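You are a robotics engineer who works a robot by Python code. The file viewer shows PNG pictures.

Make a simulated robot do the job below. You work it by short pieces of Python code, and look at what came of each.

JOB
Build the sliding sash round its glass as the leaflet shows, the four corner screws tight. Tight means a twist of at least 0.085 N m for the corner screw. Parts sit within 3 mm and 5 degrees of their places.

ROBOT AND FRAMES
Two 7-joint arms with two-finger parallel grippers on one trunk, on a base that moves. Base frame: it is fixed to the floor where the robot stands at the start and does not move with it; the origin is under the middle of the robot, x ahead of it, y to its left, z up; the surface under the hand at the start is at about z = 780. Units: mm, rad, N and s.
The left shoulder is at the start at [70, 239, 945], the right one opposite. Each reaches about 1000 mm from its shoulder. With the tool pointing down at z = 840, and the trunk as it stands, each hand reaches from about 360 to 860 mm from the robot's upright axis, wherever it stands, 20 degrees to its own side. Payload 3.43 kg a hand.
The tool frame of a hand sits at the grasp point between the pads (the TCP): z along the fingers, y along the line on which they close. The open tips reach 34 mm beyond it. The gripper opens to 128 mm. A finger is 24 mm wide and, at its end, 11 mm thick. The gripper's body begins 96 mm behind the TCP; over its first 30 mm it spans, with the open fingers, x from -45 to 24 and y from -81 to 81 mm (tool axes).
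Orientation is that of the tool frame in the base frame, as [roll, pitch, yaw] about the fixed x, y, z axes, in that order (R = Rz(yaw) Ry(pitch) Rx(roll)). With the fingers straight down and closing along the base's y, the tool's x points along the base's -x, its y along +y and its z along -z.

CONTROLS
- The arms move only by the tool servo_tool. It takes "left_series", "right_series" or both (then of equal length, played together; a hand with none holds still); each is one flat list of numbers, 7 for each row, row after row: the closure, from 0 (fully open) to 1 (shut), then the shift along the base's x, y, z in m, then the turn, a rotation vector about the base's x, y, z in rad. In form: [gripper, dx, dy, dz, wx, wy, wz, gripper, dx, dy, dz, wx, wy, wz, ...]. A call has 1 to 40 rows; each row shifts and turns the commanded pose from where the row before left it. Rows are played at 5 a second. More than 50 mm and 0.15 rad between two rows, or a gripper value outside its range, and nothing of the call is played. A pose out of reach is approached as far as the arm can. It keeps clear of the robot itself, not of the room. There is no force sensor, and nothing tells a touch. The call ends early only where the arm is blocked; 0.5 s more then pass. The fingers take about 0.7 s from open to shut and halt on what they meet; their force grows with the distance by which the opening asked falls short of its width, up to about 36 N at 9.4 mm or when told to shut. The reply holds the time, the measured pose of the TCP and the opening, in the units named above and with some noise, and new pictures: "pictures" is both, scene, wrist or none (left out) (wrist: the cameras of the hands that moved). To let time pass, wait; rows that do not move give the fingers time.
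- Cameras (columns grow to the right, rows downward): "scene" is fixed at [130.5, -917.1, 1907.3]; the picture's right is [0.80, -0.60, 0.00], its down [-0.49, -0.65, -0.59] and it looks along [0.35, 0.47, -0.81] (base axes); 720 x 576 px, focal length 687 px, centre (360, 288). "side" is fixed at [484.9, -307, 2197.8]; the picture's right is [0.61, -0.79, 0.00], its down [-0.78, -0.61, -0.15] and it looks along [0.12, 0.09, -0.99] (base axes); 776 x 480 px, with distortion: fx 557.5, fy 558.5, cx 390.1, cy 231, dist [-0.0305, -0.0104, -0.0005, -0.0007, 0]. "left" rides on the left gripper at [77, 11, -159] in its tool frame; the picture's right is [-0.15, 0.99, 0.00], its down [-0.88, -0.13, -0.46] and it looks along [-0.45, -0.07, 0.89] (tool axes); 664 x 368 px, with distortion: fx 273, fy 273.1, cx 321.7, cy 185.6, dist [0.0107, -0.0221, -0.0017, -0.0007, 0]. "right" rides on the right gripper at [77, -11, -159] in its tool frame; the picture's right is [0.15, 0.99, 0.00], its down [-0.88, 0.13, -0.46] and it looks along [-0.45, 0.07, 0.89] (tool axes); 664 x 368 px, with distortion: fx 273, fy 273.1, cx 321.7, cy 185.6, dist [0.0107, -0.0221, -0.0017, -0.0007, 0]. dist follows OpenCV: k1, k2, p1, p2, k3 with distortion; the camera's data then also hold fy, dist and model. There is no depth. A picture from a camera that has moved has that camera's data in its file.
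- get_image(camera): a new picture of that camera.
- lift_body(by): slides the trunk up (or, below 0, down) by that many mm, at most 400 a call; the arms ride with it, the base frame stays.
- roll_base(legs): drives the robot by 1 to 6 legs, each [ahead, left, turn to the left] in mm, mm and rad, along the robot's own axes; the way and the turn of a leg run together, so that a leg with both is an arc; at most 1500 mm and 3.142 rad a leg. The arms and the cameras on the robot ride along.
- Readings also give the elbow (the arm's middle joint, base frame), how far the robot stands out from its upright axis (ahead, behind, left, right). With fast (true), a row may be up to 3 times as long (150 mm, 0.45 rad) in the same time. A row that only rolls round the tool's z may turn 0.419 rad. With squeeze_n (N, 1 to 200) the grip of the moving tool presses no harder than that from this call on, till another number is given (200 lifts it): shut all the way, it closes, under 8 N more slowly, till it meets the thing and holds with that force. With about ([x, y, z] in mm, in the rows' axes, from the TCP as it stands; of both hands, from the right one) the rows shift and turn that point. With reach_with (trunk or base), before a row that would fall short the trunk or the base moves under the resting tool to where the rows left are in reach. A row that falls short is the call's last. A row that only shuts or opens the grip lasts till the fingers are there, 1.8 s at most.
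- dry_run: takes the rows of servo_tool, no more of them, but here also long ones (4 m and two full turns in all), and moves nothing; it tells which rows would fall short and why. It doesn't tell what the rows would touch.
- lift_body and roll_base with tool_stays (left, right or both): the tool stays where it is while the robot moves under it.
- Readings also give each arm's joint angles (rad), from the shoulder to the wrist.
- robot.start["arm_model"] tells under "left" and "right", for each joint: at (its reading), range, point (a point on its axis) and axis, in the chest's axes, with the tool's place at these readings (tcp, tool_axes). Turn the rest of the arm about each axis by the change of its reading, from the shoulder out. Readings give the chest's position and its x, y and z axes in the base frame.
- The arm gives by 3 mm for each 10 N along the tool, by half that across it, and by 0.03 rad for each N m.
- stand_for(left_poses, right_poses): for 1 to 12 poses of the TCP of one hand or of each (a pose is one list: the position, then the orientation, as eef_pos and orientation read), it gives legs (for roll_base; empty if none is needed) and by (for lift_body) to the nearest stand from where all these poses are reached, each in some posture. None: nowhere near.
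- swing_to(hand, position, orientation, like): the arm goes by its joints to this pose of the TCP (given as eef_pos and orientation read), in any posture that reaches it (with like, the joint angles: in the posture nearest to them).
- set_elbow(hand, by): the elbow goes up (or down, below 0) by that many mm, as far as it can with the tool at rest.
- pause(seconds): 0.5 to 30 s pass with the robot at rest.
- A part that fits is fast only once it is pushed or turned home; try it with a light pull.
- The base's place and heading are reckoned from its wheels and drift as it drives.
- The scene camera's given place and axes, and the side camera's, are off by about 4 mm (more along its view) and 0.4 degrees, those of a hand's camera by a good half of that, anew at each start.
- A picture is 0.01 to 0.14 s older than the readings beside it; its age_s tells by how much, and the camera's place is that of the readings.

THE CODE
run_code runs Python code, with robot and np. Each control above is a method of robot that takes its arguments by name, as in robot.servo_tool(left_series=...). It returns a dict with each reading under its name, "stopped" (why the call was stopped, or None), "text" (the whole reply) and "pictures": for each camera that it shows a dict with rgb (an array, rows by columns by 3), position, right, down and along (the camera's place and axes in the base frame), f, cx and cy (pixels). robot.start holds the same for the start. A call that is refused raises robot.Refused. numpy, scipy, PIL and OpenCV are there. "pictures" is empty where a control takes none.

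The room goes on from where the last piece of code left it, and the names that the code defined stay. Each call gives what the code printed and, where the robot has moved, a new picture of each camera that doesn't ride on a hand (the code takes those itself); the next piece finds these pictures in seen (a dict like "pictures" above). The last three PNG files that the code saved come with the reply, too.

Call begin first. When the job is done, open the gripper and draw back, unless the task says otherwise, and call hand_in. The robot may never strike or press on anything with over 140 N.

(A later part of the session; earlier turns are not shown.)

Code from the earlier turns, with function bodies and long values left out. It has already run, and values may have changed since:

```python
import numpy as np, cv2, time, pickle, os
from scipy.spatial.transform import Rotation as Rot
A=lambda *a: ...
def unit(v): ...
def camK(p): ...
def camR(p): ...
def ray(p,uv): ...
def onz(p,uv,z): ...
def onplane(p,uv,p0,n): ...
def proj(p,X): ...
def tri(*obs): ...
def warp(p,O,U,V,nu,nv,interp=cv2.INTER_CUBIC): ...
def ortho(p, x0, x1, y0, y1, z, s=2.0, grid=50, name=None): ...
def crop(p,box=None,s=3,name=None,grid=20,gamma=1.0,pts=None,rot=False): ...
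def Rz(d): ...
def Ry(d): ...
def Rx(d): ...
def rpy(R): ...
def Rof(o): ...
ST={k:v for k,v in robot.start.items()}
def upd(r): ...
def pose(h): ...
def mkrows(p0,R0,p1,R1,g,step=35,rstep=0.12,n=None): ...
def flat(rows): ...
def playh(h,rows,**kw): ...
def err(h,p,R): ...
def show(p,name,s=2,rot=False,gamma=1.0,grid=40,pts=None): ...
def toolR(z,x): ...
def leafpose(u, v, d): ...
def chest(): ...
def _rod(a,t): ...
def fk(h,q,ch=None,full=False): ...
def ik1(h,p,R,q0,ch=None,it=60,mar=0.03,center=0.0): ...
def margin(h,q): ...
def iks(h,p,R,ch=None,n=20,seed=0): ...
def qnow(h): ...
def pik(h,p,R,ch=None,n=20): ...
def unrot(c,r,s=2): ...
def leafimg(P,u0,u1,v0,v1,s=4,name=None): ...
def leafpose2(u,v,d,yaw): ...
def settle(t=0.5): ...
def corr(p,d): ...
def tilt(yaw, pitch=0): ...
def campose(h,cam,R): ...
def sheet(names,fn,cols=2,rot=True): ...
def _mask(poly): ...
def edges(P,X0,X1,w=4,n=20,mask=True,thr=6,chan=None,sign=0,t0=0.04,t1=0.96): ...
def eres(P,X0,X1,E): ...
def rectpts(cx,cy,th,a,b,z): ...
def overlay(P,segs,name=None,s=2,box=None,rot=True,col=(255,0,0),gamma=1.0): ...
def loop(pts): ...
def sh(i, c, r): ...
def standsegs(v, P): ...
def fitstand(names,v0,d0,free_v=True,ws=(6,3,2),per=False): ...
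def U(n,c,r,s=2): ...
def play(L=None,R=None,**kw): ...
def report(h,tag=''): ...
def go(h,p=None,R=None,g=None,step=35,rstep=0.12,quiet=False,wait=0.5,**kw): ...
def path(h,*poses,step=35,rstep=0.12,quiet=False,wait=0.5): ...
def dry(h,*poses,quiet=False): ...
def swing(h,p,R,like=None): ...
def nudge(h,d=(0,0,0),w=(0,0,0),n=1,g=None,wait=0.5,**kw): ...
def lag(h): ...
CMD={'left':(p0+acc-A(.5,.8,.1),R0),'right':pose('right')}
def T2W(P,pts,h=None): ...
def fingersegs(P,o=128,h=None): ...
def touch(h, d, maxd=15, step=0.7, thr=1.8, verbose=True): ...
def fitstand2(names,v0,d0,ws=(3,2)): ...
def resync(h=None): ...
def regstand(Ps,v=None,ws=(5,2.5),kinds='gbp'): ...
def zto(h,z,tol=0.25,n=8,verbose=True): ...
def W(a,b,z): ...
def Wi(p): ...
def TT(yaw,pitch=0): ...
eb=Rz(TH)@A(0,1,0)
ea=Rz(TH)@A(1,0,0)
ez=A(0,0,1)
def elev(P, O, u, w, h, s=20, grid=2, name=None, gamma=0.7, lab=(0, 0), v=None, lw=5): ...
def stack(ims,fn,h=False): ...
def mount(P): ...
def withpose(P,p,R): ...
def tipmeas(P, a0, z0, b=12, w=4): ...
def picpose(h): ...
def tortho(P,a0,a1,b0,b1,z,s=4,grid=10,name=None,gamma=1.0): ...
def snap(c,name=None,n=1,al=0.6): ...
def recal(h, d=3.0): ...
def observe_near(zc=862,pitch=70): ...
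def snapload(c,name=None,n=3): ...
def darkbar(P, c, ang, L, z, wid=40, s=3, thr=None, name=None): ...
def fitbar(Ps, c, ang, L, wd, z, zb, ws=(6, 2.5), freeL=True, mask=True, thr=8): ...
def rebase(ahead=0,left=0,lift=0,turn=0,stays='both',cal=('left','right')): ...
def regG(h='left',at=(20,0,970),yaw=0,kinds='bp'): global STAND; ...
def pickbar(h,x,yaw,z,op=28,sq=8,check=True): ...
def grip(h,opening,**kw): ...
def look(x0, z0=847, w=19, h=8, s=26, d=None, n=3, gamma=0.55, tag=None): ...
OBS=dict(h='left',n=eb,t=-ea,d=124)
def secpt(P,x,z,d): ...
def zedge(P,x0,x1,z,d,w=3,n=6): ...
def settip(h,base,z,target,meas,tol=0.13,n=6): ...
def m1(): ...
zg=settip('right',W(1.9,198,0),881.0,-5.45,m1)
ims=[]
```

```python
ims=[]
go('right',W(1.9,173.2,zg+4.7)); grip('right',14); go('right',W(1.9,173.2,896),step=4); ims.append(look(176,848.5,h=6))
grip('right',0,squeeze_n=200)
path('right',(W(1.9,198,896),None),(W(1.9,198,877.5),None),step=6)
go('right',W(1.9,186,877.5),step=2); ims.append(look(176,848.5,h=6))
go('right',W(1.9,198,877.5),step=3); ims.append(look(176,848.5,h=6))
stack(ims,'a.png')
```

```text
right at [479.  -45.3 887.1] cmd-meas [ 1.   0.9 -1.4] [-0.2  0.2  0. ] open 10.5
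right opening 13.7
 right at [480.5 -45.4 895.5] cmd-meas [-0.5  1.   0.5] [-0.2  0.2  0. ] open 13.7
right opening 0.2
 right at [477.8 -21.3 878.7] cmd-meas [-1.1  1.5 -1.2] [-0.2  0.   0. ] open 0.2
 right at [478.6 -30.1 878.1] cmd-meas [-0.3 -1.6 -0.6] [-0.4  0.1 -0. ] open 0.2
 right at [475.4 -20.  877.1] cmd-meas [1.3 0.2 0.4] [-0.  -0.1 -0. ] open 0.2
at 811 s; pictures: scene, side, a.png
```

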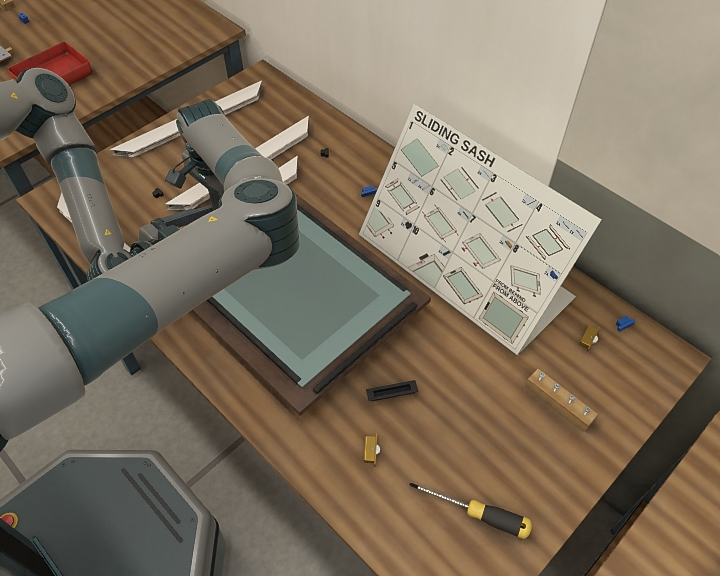

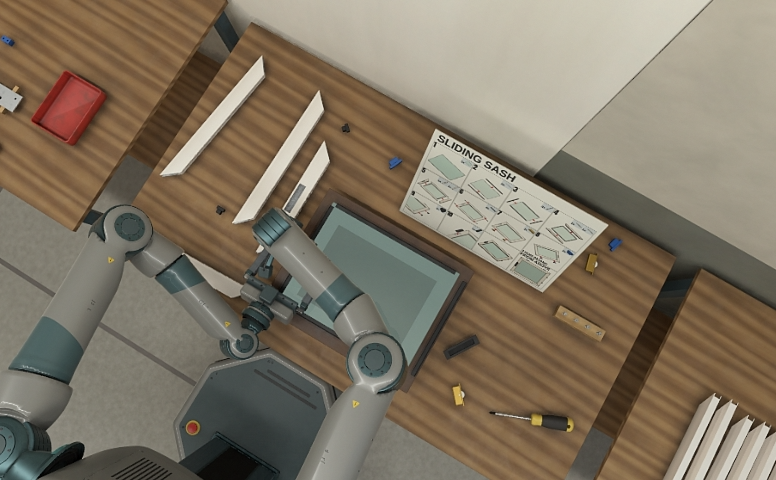

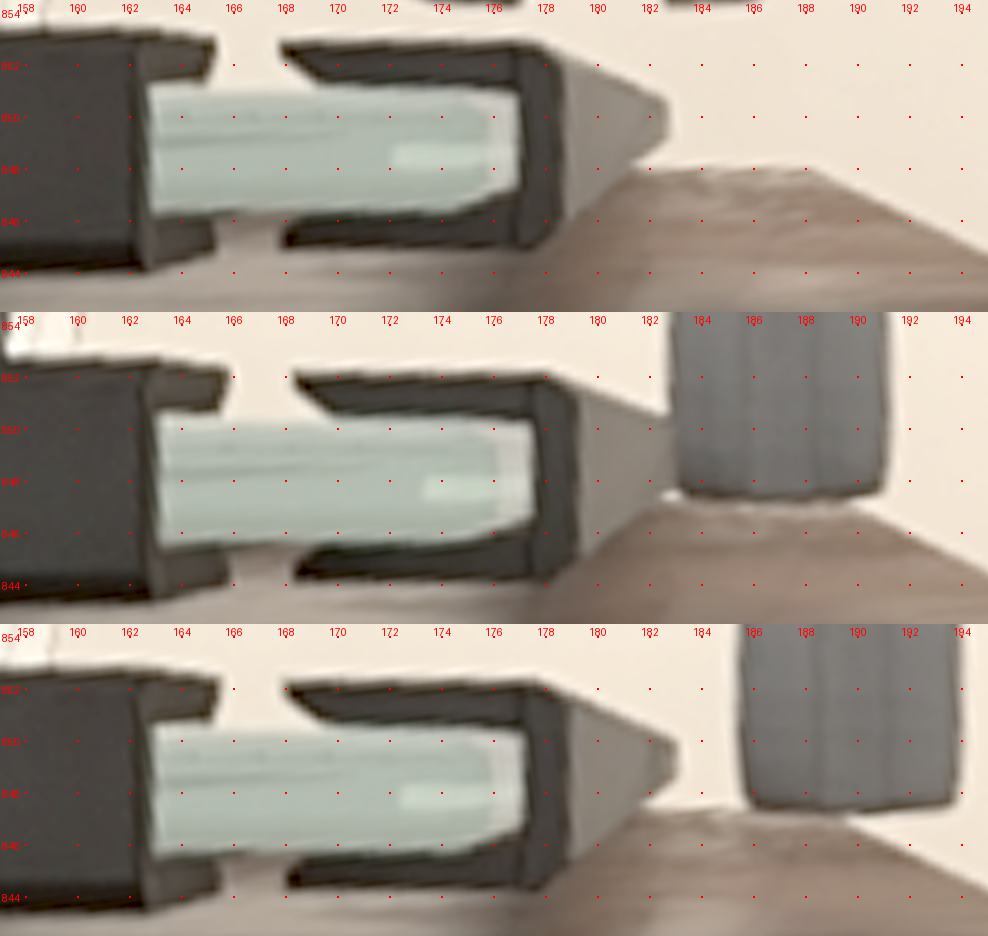

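```python
path('right',(W(1.9,198,930),None),(W(30,197,1000),None),(W(30,0,1050),None),(W(-20,-100,1030),None),step=25)
nudge('left',(0,0,20),n=4)
p,R=CMD['left']; path('left',(p+ez*110-ea*20,R),(W(-30,200,1020),TT(0)),step=25)
rebase(0,-330,0,stays=None)
v=regG('left',(0,0,970)); print(Wi(A(v[7],v[8],0)),v[9],v[12])
go('left',W(0,-140,940),TT(90)); P=snap('left','p1',2)
I=tortho(P,-180,180,-220,-150,849.5,4,10); I.rotate(90,expand=True).save('a.png')
```

```text
right at [ 495.9 -320.  1032.3] cmd-meas [-1.   1.9 -2.3] [-0.   0.1 -0. ] open 0.2
 left at [ 445.2  -23.5 1022.2] cmd-meas [-0.4  1.4 -2.2] [ 0.1  0.2 -0.1] open 127.8
base [-74.4, -515.1, 0.125] chest [-70.1, -514.9, 1287.6] [ 485.6 -341.8 1022.8] [ 536.6 -640.  1031.9]
left cmd offset [1.16 0.95 1.51] [-0.04 -0.05 -0.04] sd [0.35 0.31 0.57] [0.01 0.03 0.02]
right cmd offset [ 0.13 -0.25  1.17] [-0.06  0.02  0.05] sd [0.32 0.73 0.32] [0.02 0.03 0.03]
shift [-0.42 -0.82 -0.2  -0.19] n 152 med 0.13
[ 0.049 -1.942  0.   ] 7.4582690487087815 839.4675126945015
 left at [ 518.1 -356.3  941.7] cmd-meas [ 2.   1.3 -1.7] [-0.1 -0.2 -0. ] open 127.8
at 848 s; pictures: scene, side, a.png
```

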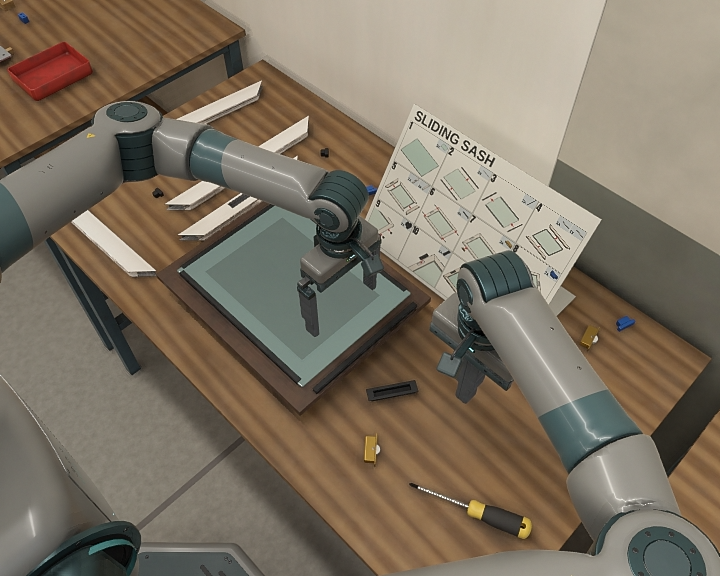

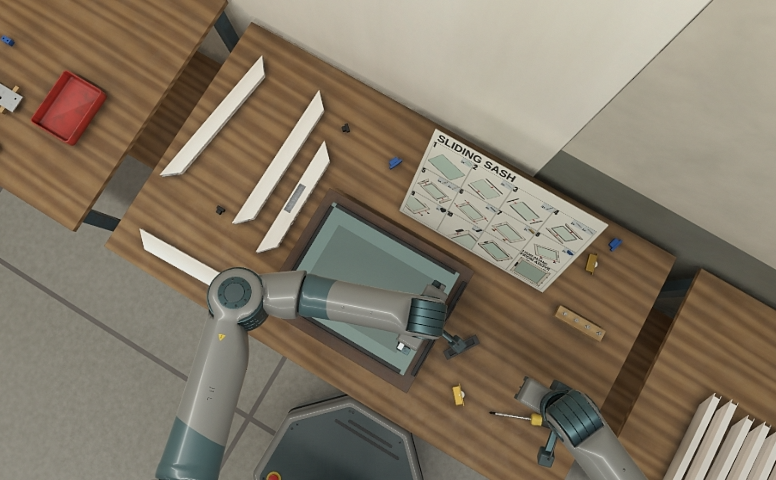

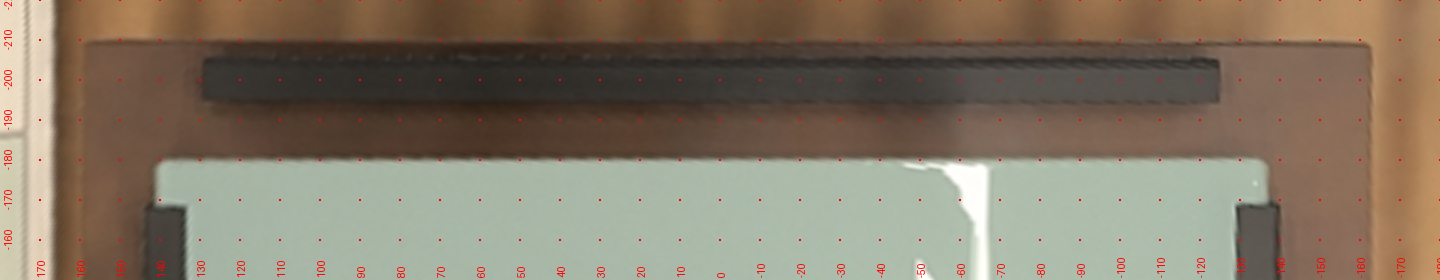

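```python
OBS=dict(h='left',n=-eb,t=-ea,d=126)
p,R=campose('left',W(-203,-187,866),TT(0,70))
go('right',W(0,-450,1030),TT(0))
ps=[(W(-30,-180,1000),TT(0)),(p+ez*110-ea*20,R),(p+ez*30,R),(p,R)]
if dry('left',*ps):
    path('left',*ps,step=25); print(qnow('left'),ST['left_elbow'])
    c=CMD['left'][0]; go('left',A(c[0],c[1],878),step=3)
    pt=touch('left',(0,0,-1),thr=2.2,step=1.2,maxd=11)
    grip('right',13.5)
    ps=[(W(30,-330,1030),TT(0)),(W(30,-200,1000),TT(0)),(W(2.2,-200,900),None)]
    if dry('right',*ps):
        path('right',*ps,step=25)
        go('right',W(2.2,-200,885),step=5)
        print(Wi(snap('left',al=0)['position']))
        stack([look(192),look(192,849,d=10,w=38,h=16,s=13)],'a.png')
```

```text
right at [ 560.2 -662.2 1031.4] cmd-meas [ 1.4 -0.  -1.4] [-0.  -0.1 -0.1] open 0.2
10 rows: every row is in reach
 left at [ 501.2 -417.6  884.5] cmd-meas [-0.4  1.4 -0.5] [-0.1 -0.2 -0. ] open 127.8
[ 1.222  0.22  -2.169  1.981 -0.124 -1.805  2.133] [343.3, -154.4, 1126.3]
 left at [ 501. -416.  879.] cmd-meas [-0.2 -0.2 -1. ] [-0.1 -0.1  0. ] open 127.8
[(-877.8, 1.0), (-878.0, 2.4), (-875.7, 1.3), (-876.2, 3.0), (-873.3, 1.3), (-873.1, 2.3), (-873.6, 4.0), (-872.7, 4.3)]
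right opening 13.8
5 rows: every row is in reach
 right at [ 529.  -413.1  901. ] cmd-meas [ 1.3 -1.1 -1. ] [-0.1 -0.1 -0. ] open 13.8
 right at [ 529.4 -414.   884.3] cmd-meas [ 0.9 -0.2  0.7] [-0.1 -0.1 -0.1] open 13.8
[-203.293 -185.375  850.643]
at 874 s; pictures: scene, side, a.png
```

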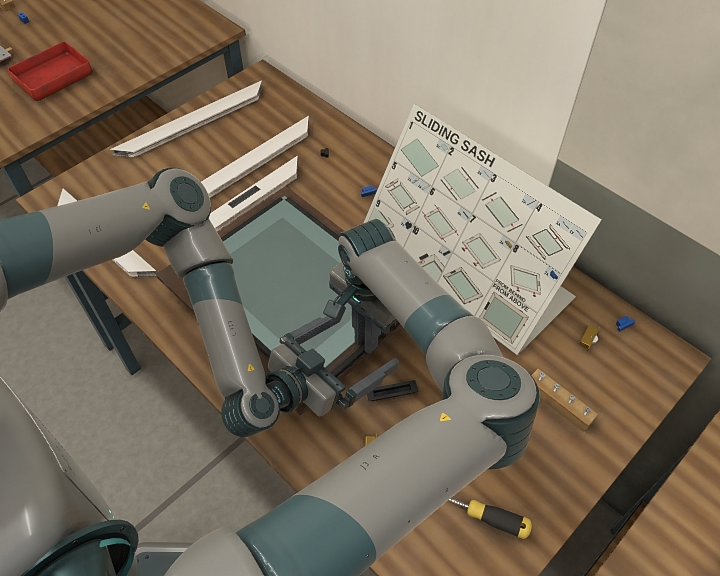

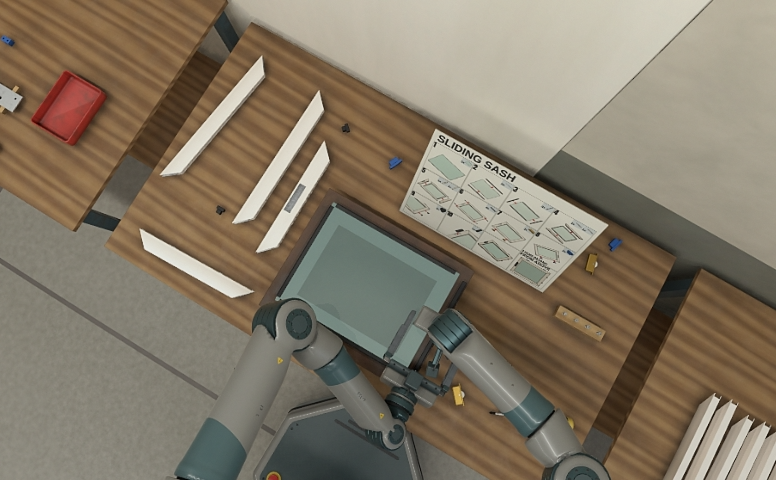

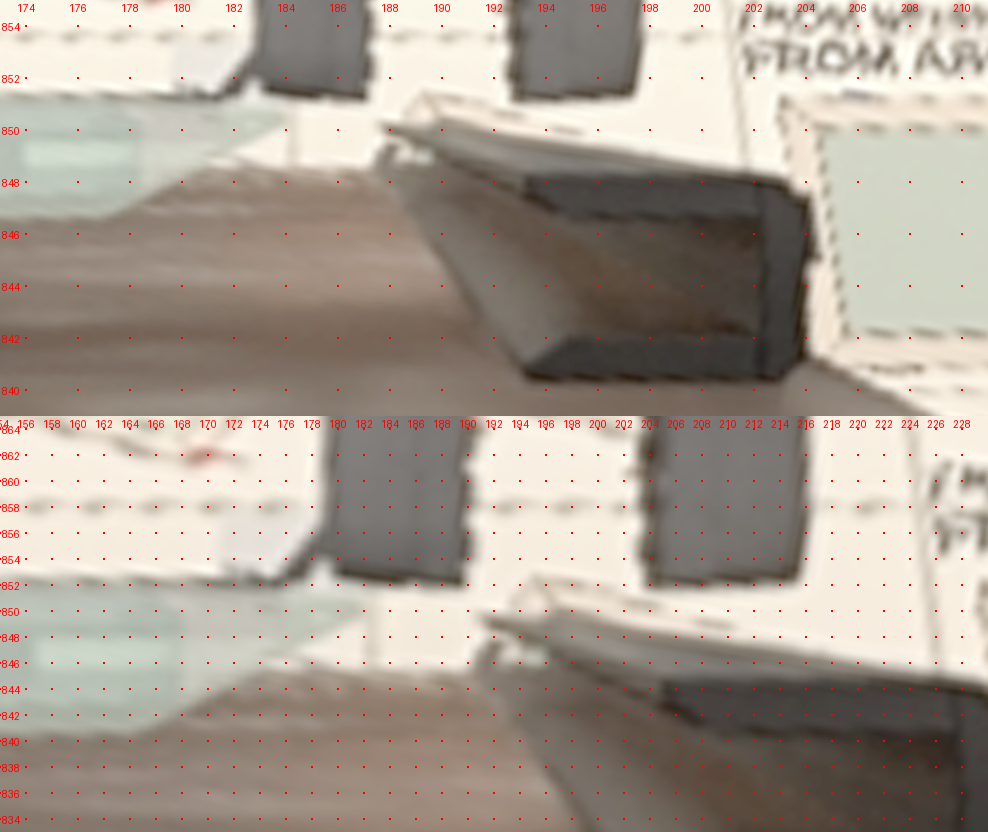

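```python
def m2():
    P=snap('left',None,4,al=0); return zedge(P,184,190,847.4,10,w=2.5)
go('right',W(2.2,-202.7,885),step=3)
zg=settip('right',W(2.2,-202.7,0),880.5,847.4,m2)
grip('right',0,squeeze_n=6); print(m2())
ims=[look(192,849,d=10,w=38,h=12,s=13)]
if ST['right_opening']>8:
    go('right',W(2.2,-202.7,zg+4.8),step=1.6)
    go('right',W(2.1,-190.5,zg+4.8),step=3)
    ims+=[look(181,849,h=6)]
stack(ims,'a.png')
```

```text
right at [ 530.4 -417.3  884.8] cmd-meas [0.2 0.4 0.2] [-0.1 -0.1 -0.1] open 13.8
cmd 880.5 meas 849.0
cmd 879.22 meas 848.97
cmd 877.97 meas 848.87
cmd 876.79 meas 848.63
cmd 875.81 meas 848.09
cmd 875.25 meas 847.52
right opening 12.4
847.476114050876
 right at [ 530.1 -415.6  881.4] cmd-meas [ 0.5 -1.3 -1.3] [-0.   0.3 -0.1] open 10.7
 right at [ 529.  -410.6  880. ] cmd-meas [-0.1  5.8  0.1] [0.5 0.2 0. ] open 7.3
at 899 s; pictures: scene, side, a.png
```

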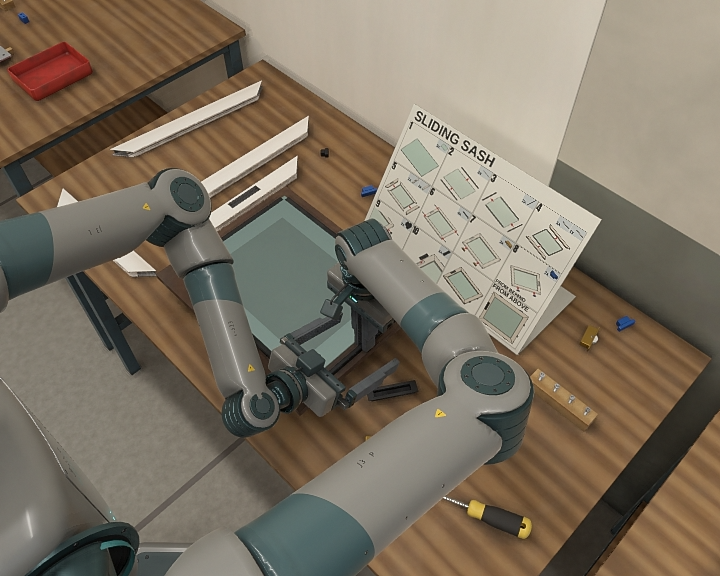

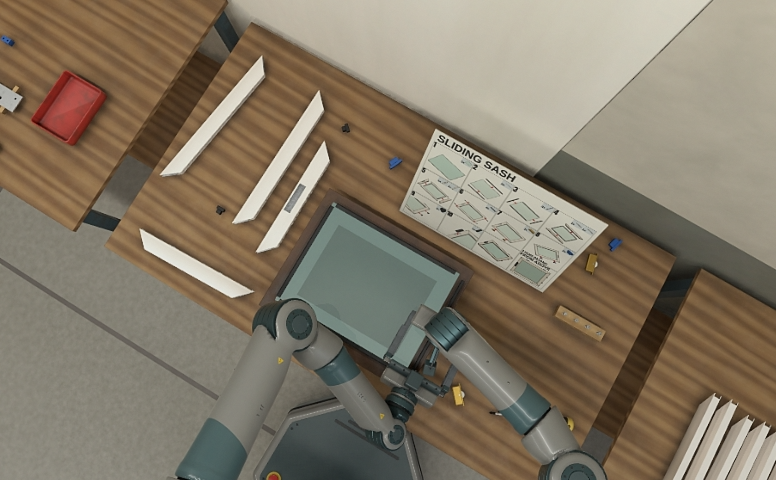

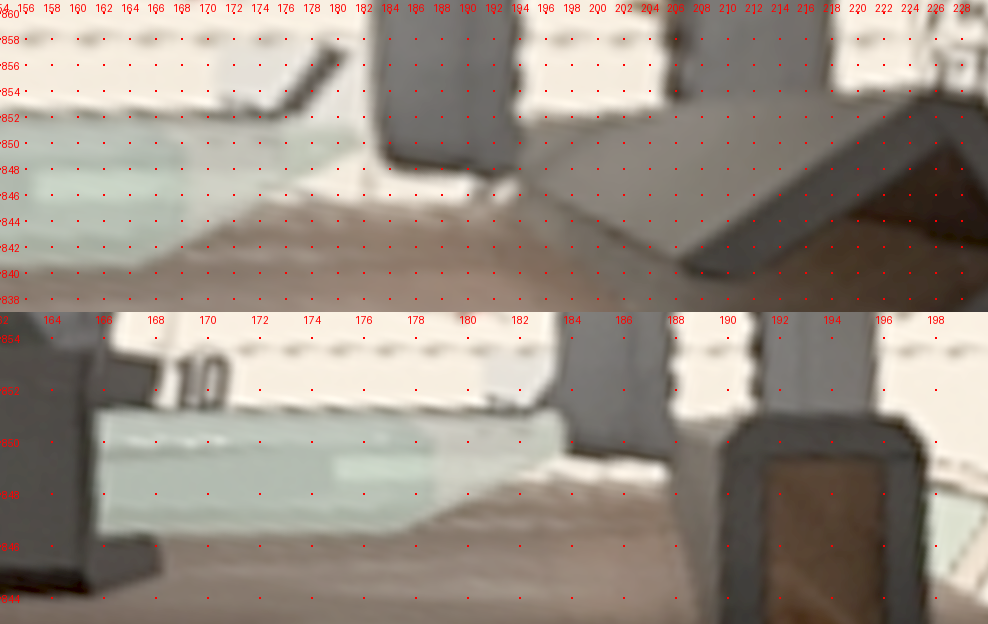

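```python
go('right',W(2.1,-202,881),step=3); go('right',W(2.1,-202,900),step=5)
Rt=Rot.from_rotvec(ea*np.radians(42)).as_matrix()@TT(0)
cp_=A(0,-3.9,40.5)
pt_=lambda z: W(2.1,-195.8,z)-Rt@cp_
if dry('right',(pt_(870),Rt),(pt_(842),Rt)):
    go('right',pt_(870),Rt,step=10,rstep=0.08); go('right',pt_(848),Rt,step=5)
    stack([look(196,852,h=13),look(196,852,d=10,w=38,h=20,s=13)],'a.png')
```

```text
right at [ 529.7 -415.4  882.3] cmd-meas [ 0.7 -0.8 -1.3] [0.  0.1 0. ] open 7.3
 right at [ 531.7 -415.9  900.8] cmd-meas [-1.3 -0.3 -0.8] [0.  0.1 0. ] open 7.3
3 rows: every row is in reach
 right at [ 531.9 -434.9  902.8] cmd-meas [ 1.   0.9 -0.1] [-0.2  0.2 -0.2] open 7.3
 right at [ 531.8 -434.9  882. ] cmd-meas [ 1.1  0.9 -1.3] [-0.3  0.1 -0.1] open 7.3
at 908 s; pictures: scene, side, a.png
```

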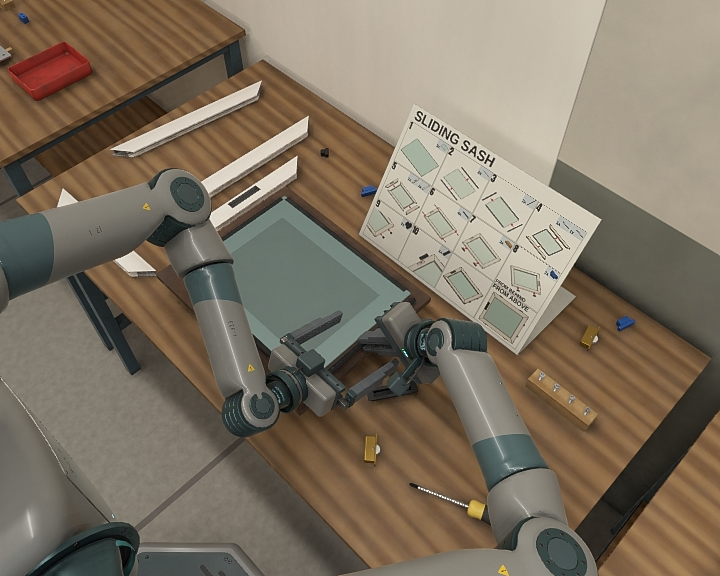

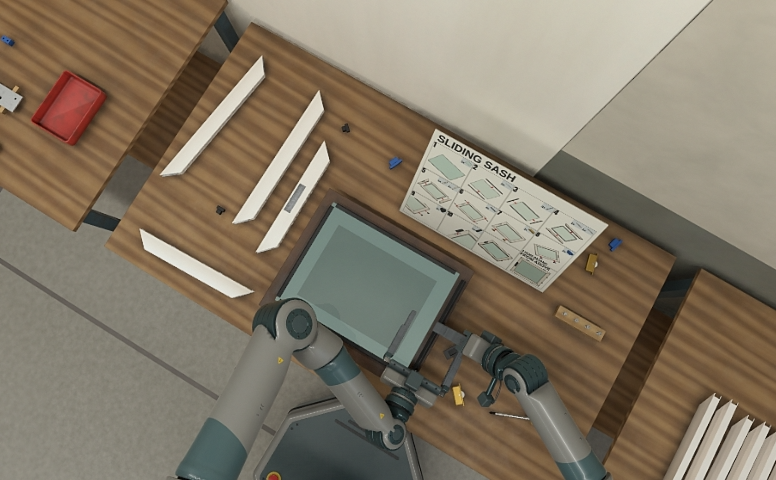

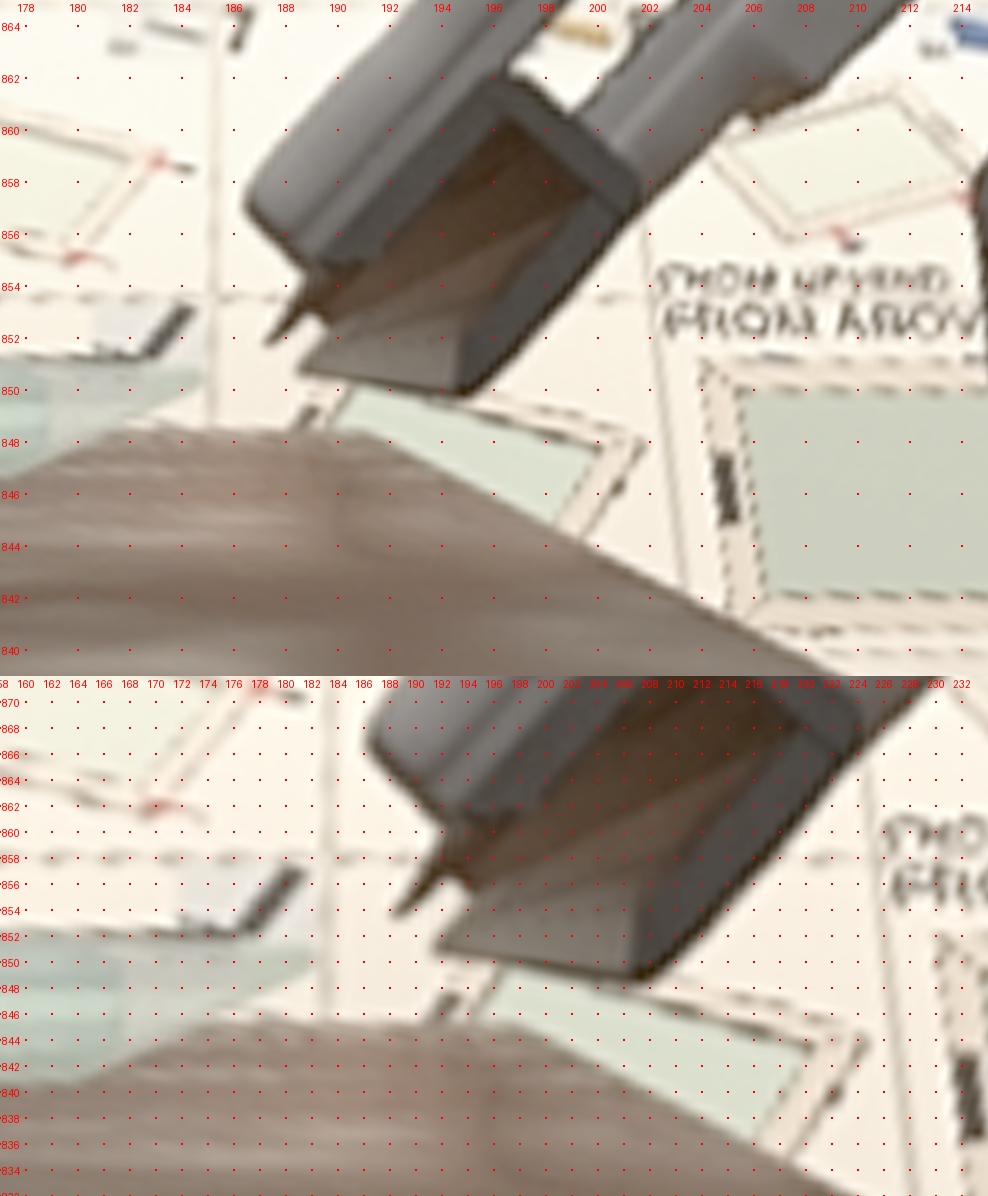

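```python
nudge('right',eb*1.2-ez*8,n=4); report('right'); ims=[look(196,847,h=9)]
grip('right',10.5); ims.append(look(196,847,h=9))
nudge('right',-Rt[:,2]*6+ez*3,n=4); ims.append(look(196,847,h=9))
stack(ims,'a.png')
```

```text
right at [ 532.1 -432.9  875.8] cmd-meas [ 0.6  0.1 -3.1] [-0.4  0.1 -0.1] open 7.3
right opening 10.0
at 912 s; pictures: scene, side, a.png
```

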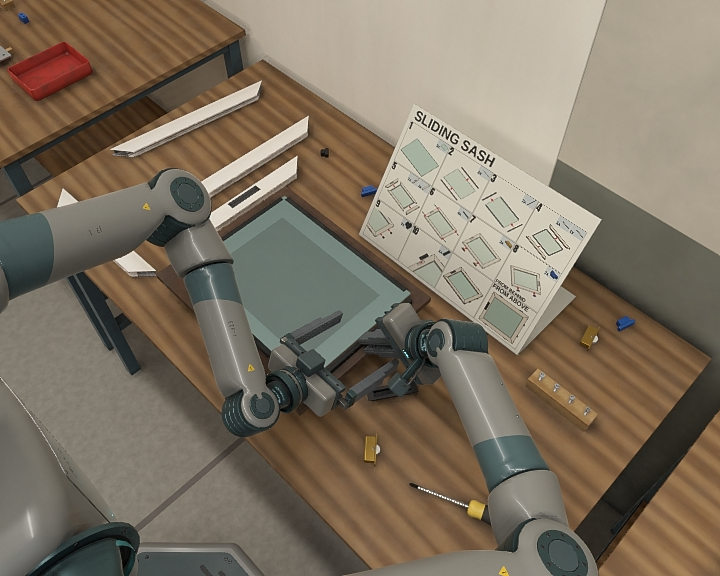

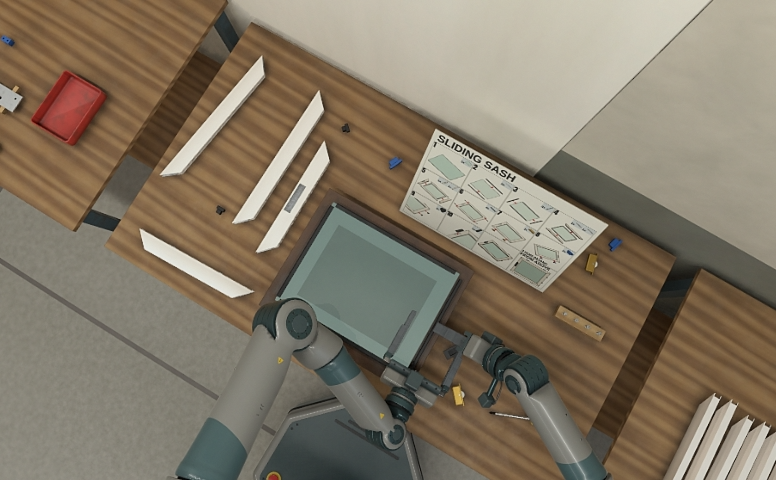

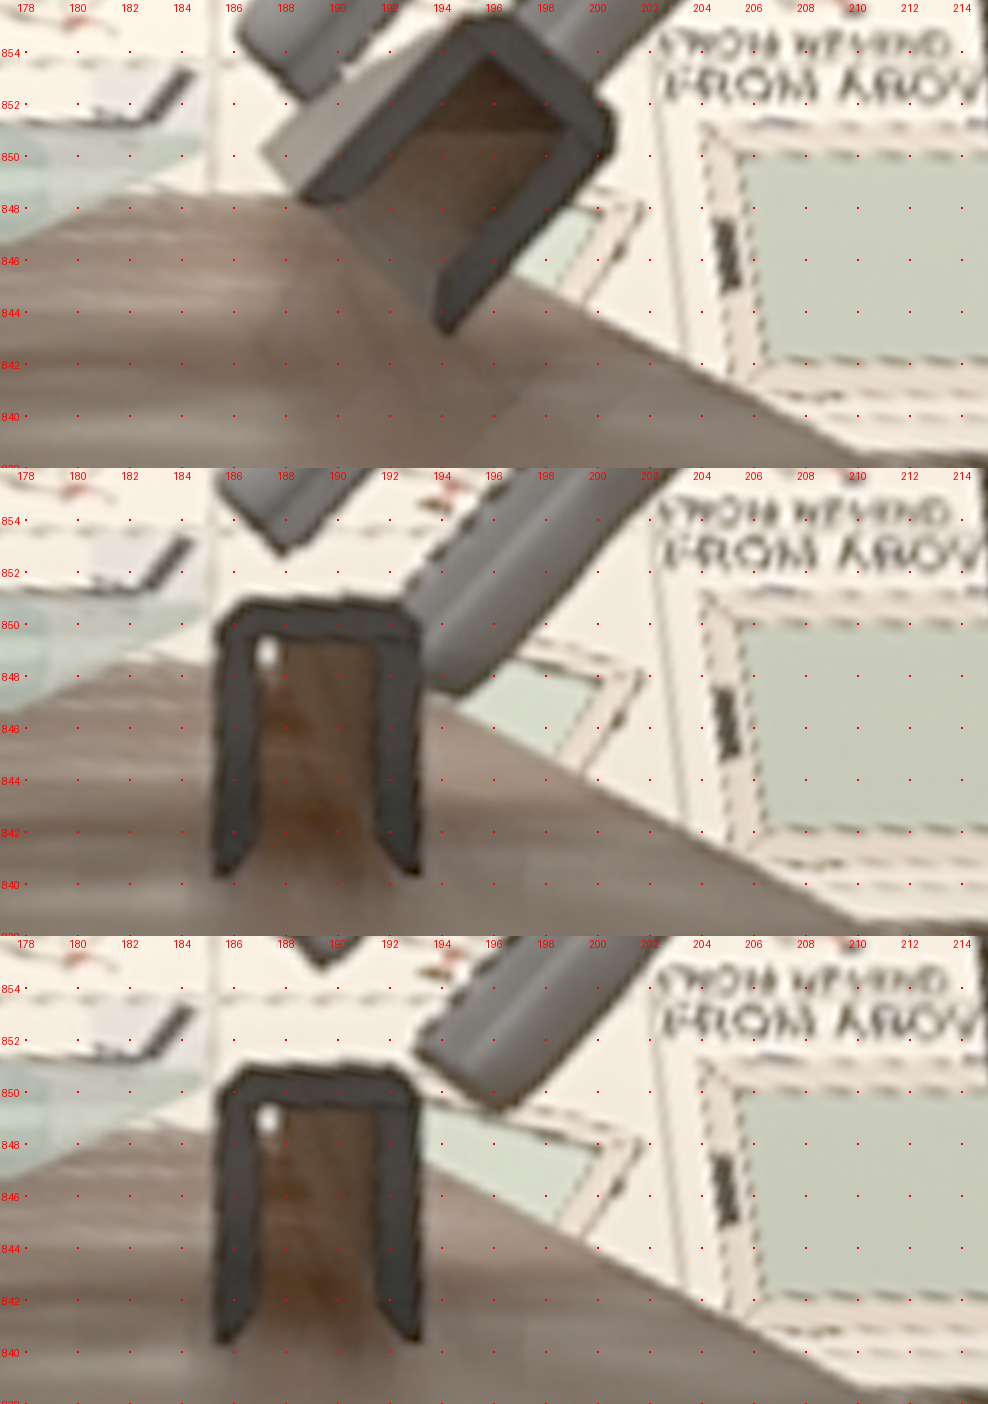

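```python
nudge('right',-Rt[:,2]*15+ez*20,n=4); grip('right',0,squeeze_n=200)
go('right',W(2.1,-195.8,905),TT(0),step=10,rstep=0.08)
go('right',W(2.1,-195.8,887),step=5); go('right',W(2.1,-195.8,883.3),step=2); ims=[look(196,847,h=9)]
nudge('right',-eb*6+ez*1.0,n=4); ims.append(look(196,847,h=9)); report('right')
nudge('right',-eb*5,n=4); ims.append(look(196,847,h=9)); report('right')
stack(ims,'a.png')
```

```text
right opening 0.0
 right at [ 528.9 -409.4  906.8] cmd-meas [ 0.7 -0.7 -1.8] [0.1 0.1 0. ] open 0.0
 right at [ 528.7 -409.7  888. ] cmd-meas [ 0.9 -0.4 -1. ] [0.1 0.1 0. ] open 0.0
 right at [ 529.4 -409.2  885.6] cmd-meas [ 0.2 -0.9 -2.3] [0.1 0.1 0. ] open 0.0
 right at [ 530.3 -415.9  885.4] cmd-meas [ 0.1 -0.1 -1.1] [0.1 0.1 0. ] open 0.0
 right at [ 530.3 -421.3  885.9] cmd-meas [ 0.8  0.3 -1.6] [0.1 0.1 0. ] open 0.0
at 925 s; pictures: scene, side, a.png
```

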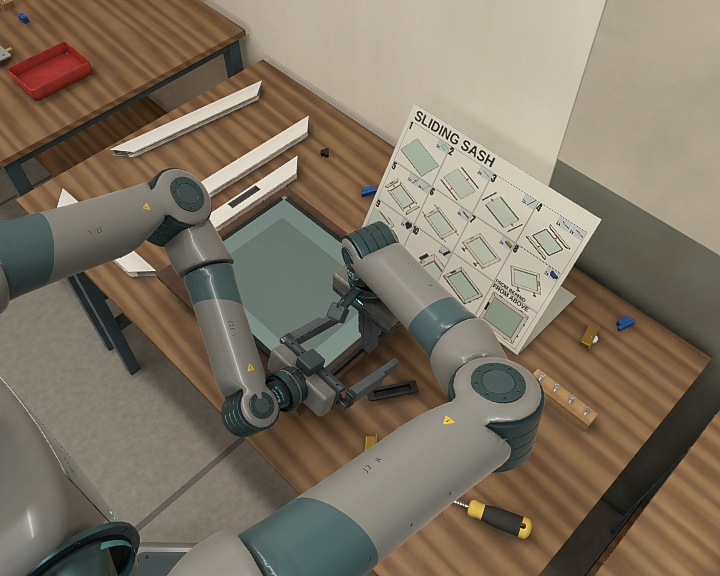

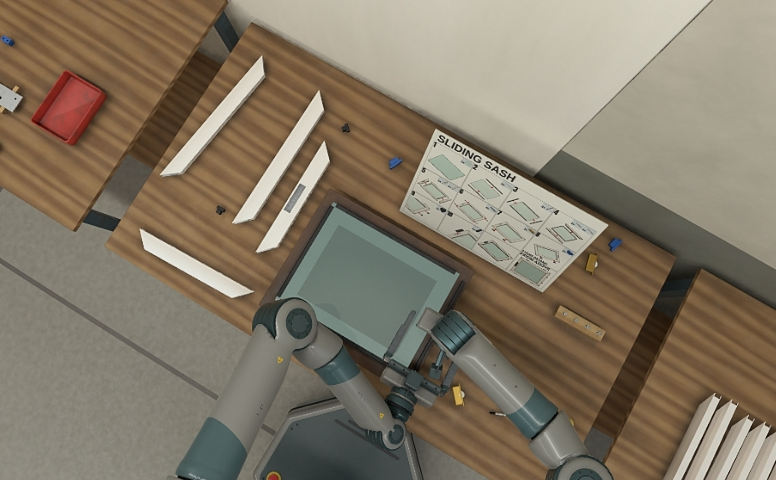

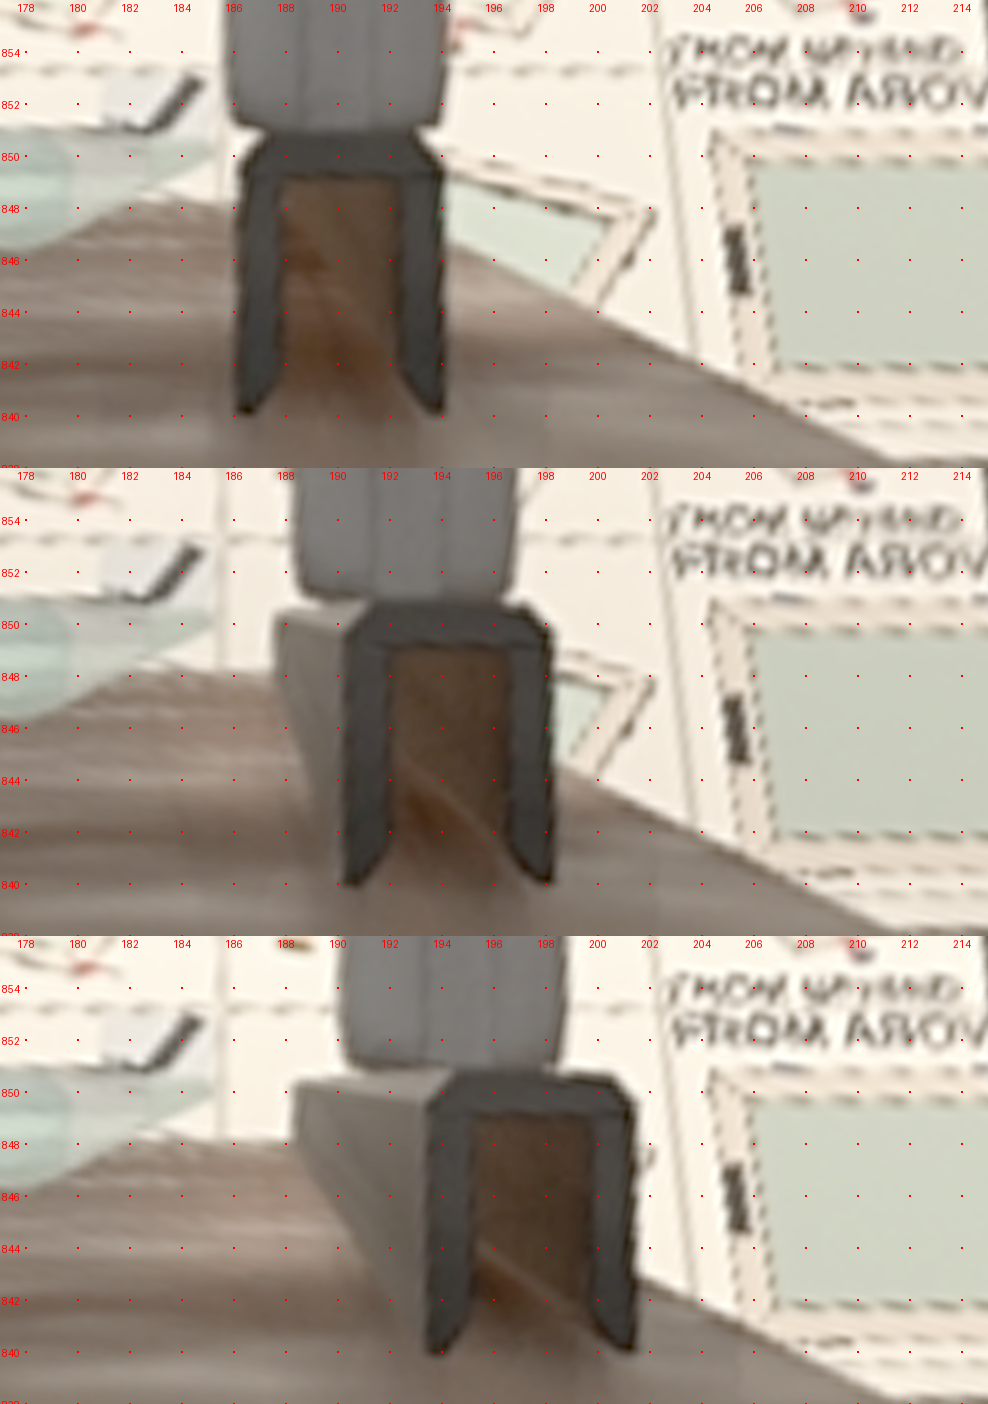

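```python
nudge('right',(0,0,8),n=2); grip('right',13.5)
go('right',W(2.1,-202.4,890),TT(-0.8)); go('right',W(2.1,-202.4,885.5),step=2)
I=look(196,849,d=10,w=38,h=12,s=13)
go('right',W(2.1,-202.4,880),step=2); print(lag('right'))
stack([I,look(196,849,d=10,w=38,h=12,s=13)],'a.png')
```

```text
right opening 13.8
 right at [ 531.9 -416.   889.7] cmd-meas [-1.4 -0.6  0.3] [ 0.2  0.1 -0.1] open 13.8
 right at [ 529.8 -416.8  885.9] cmd-meas [ 0.7  0.2 -0.4] [ 0.2  0.1 -0.1] open 13.8
 right at [ 530.7 -416.3  883.8] cmd-meas [-0.2 -0.3 -3.8] [ 0.   0.2 -0.2] open 13.7
[-0.2   -0.294 -3.8  ]
at 932 s; pictures: scene, side, a.png
```

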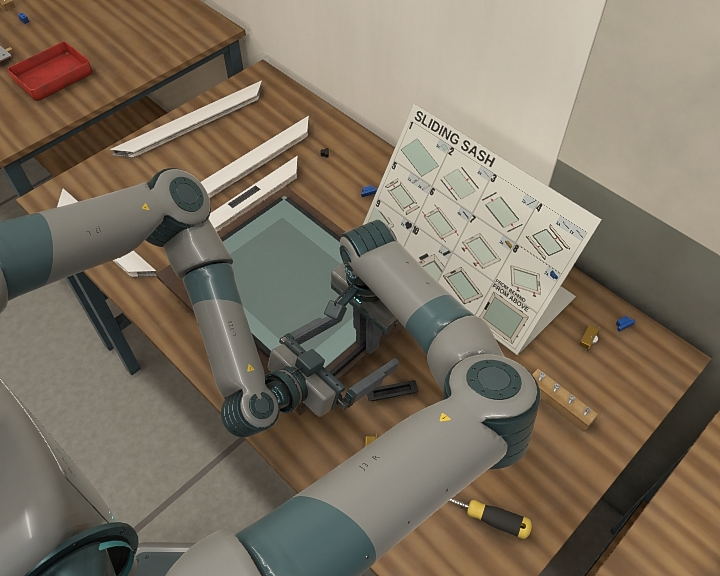

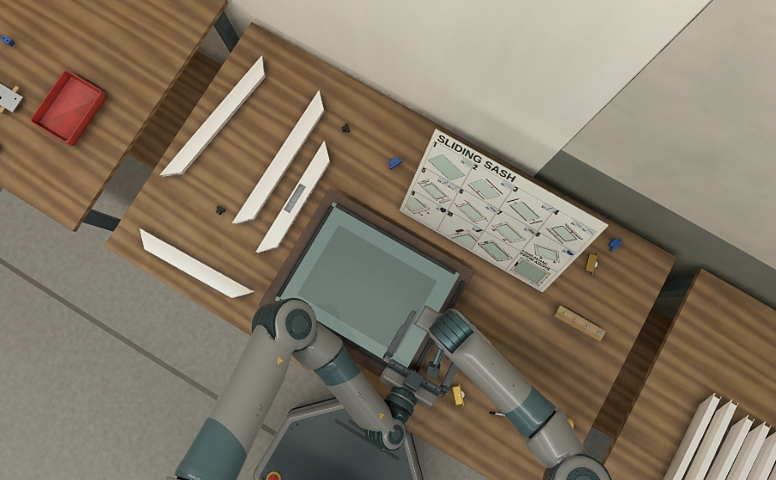

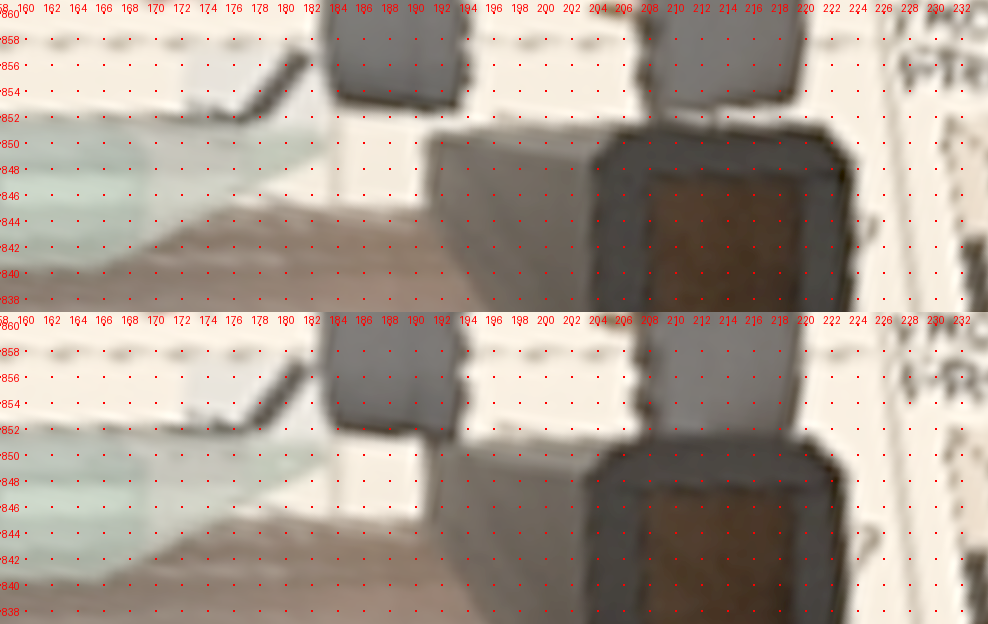

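```python
def xedge(P,x,z0,z1,d,w=3,n=5):
    o=OBS; E=edges(P,secpt(P,x,z0,d),secpt(P,x,z1,d),w=w,n=n,mask=False,thr=3)
    return float(np.median((onplane(P,E[:,1:3],secpt(P,0,0,d),o['t'])-W(0,0,0))@o['n'])) if len(E) else np.nan
go('right',W(2.1,-202.4,892),TT(0),step=3); grip('right',0)
go('right',W(2.1,-199.5,892)); go('right',W(2.1,-199.5,883.3),step=2)
nudge('right',-eb*5,n=4)
nudge('right',(0,0,8),n=2); grip('right',15)
go('right',W(2.1,-203.3,890)); go('right',W(2.1,-203.3,885.5),step=2)
print(Wi(snap('left',al=0)['position']))
stack([look(196,847,h=9),look(196,849,d=10,w=38,h=12,s=13)],'a.png')
```

```text
right at [ 530.6 -416.3  893. ] cmd-meas [-0.1 -0.3 -1. ] [ 0.  -0.1  0. ] open 13.8
right opening 0.0
 right at [ 530.1 -412.5  892.8] cmd-meas [ 0.  -1.2 -0.8] [ 0.  -0.1  0. ] open 0.0
 right at [ 528.3 -412.8  884.6] cmd-meas [ 1.8 -0.9 -1.3] [ 0.  -0.1  0. ] open 0.0
right opening 15.1
 right at [ 530.3 -417.1  891.6] cmd-meas [ 0.3 -0.4 -1.6] [ 0.  -0.1  0.2] open 15.1
 right at [ 530.6 -415.8  885.8] cmd-meas [ 0.  -1.7 -0.3] [ 0.  -0.1  0. ] open 15.1
[-203.502 -186.719  850.195]
at 946 s; pictures: scene, side, a.png
```

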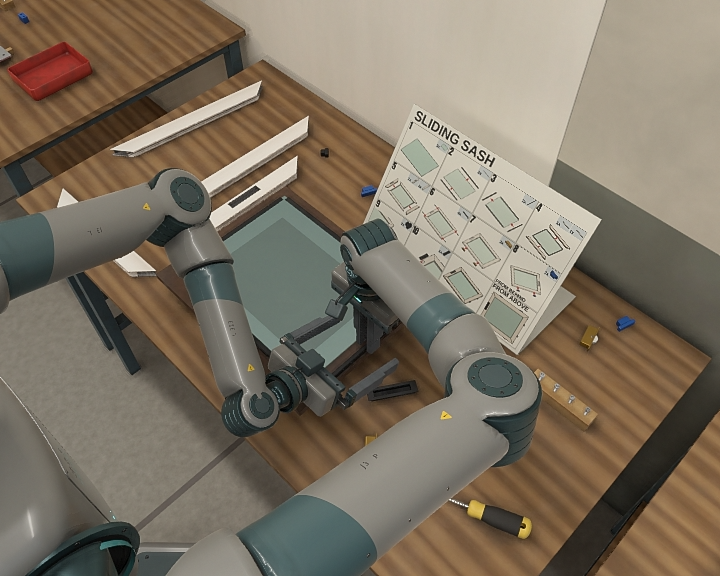

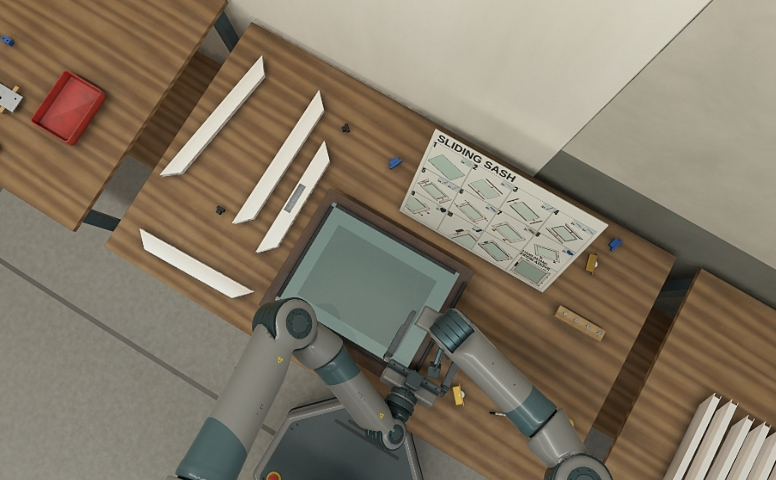

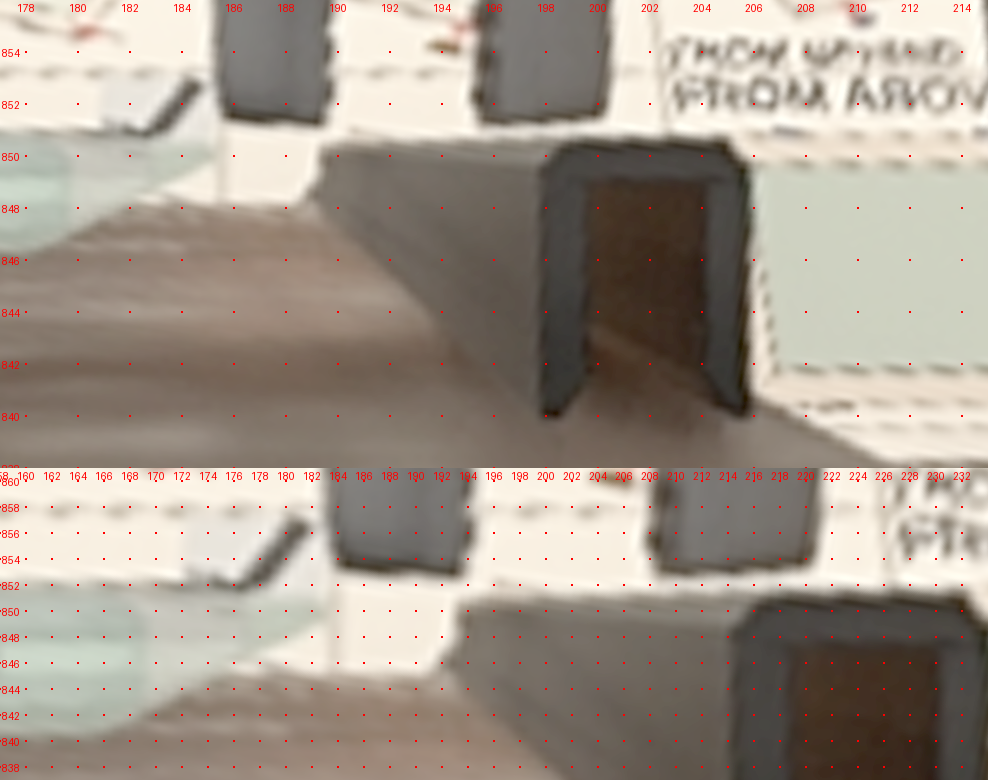

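```python
go('right',W(2.1,-204,880),step=2)
if lag('right')[2]>-2.5:
    grip('right',0,squeeze_n=12)
    go('right',W(2.1,-204,900),step=4); look(200,862,h=12).save('a.png')
    nudge('left',(0,0,20),n=4)
    go('right',W(30,-230,990),step=15)
    p,R=CMD['left']; path('left',(p-ea*60+eb*20,R),(p+ez*60-ea*70+eb*150,R),(W(-40,30,1060),TT(0)),step=25)
    Rh=Rot.from_rotvec(ea*np.radians(90)).as_matrix()@TT(0)
    GH=W(0,-230,950)
    dry('right',(GH-Rh@A(0,0,34.5),Rh))
```

```text
right at [ 530.4 -417.   880.9] cmd-meas [ 0.3 -1.2 -0.9] [ 0.  -0.1  0.2] open 15.1
right opening 7.6
 right at [ 530.  -418.5  899.7] cmd-meas [0.7 0.3 0.3] [-0.3  0.1  0.2] open 7.6
 right at [ 561.8 -439.7  989. ] cmd-meas [ 0.  -0.5  1. ] [-0.3  0.1  0.3] open 7.6
 left at [ 459.7 -191.4 1060.7] cmd-meas [-2.1 -0.5 -0.7] [-0.1  0.1 -0.1] open 127.8
4 rows: every row is in reach
at 962 s; pictures: scene, side, a.png
```

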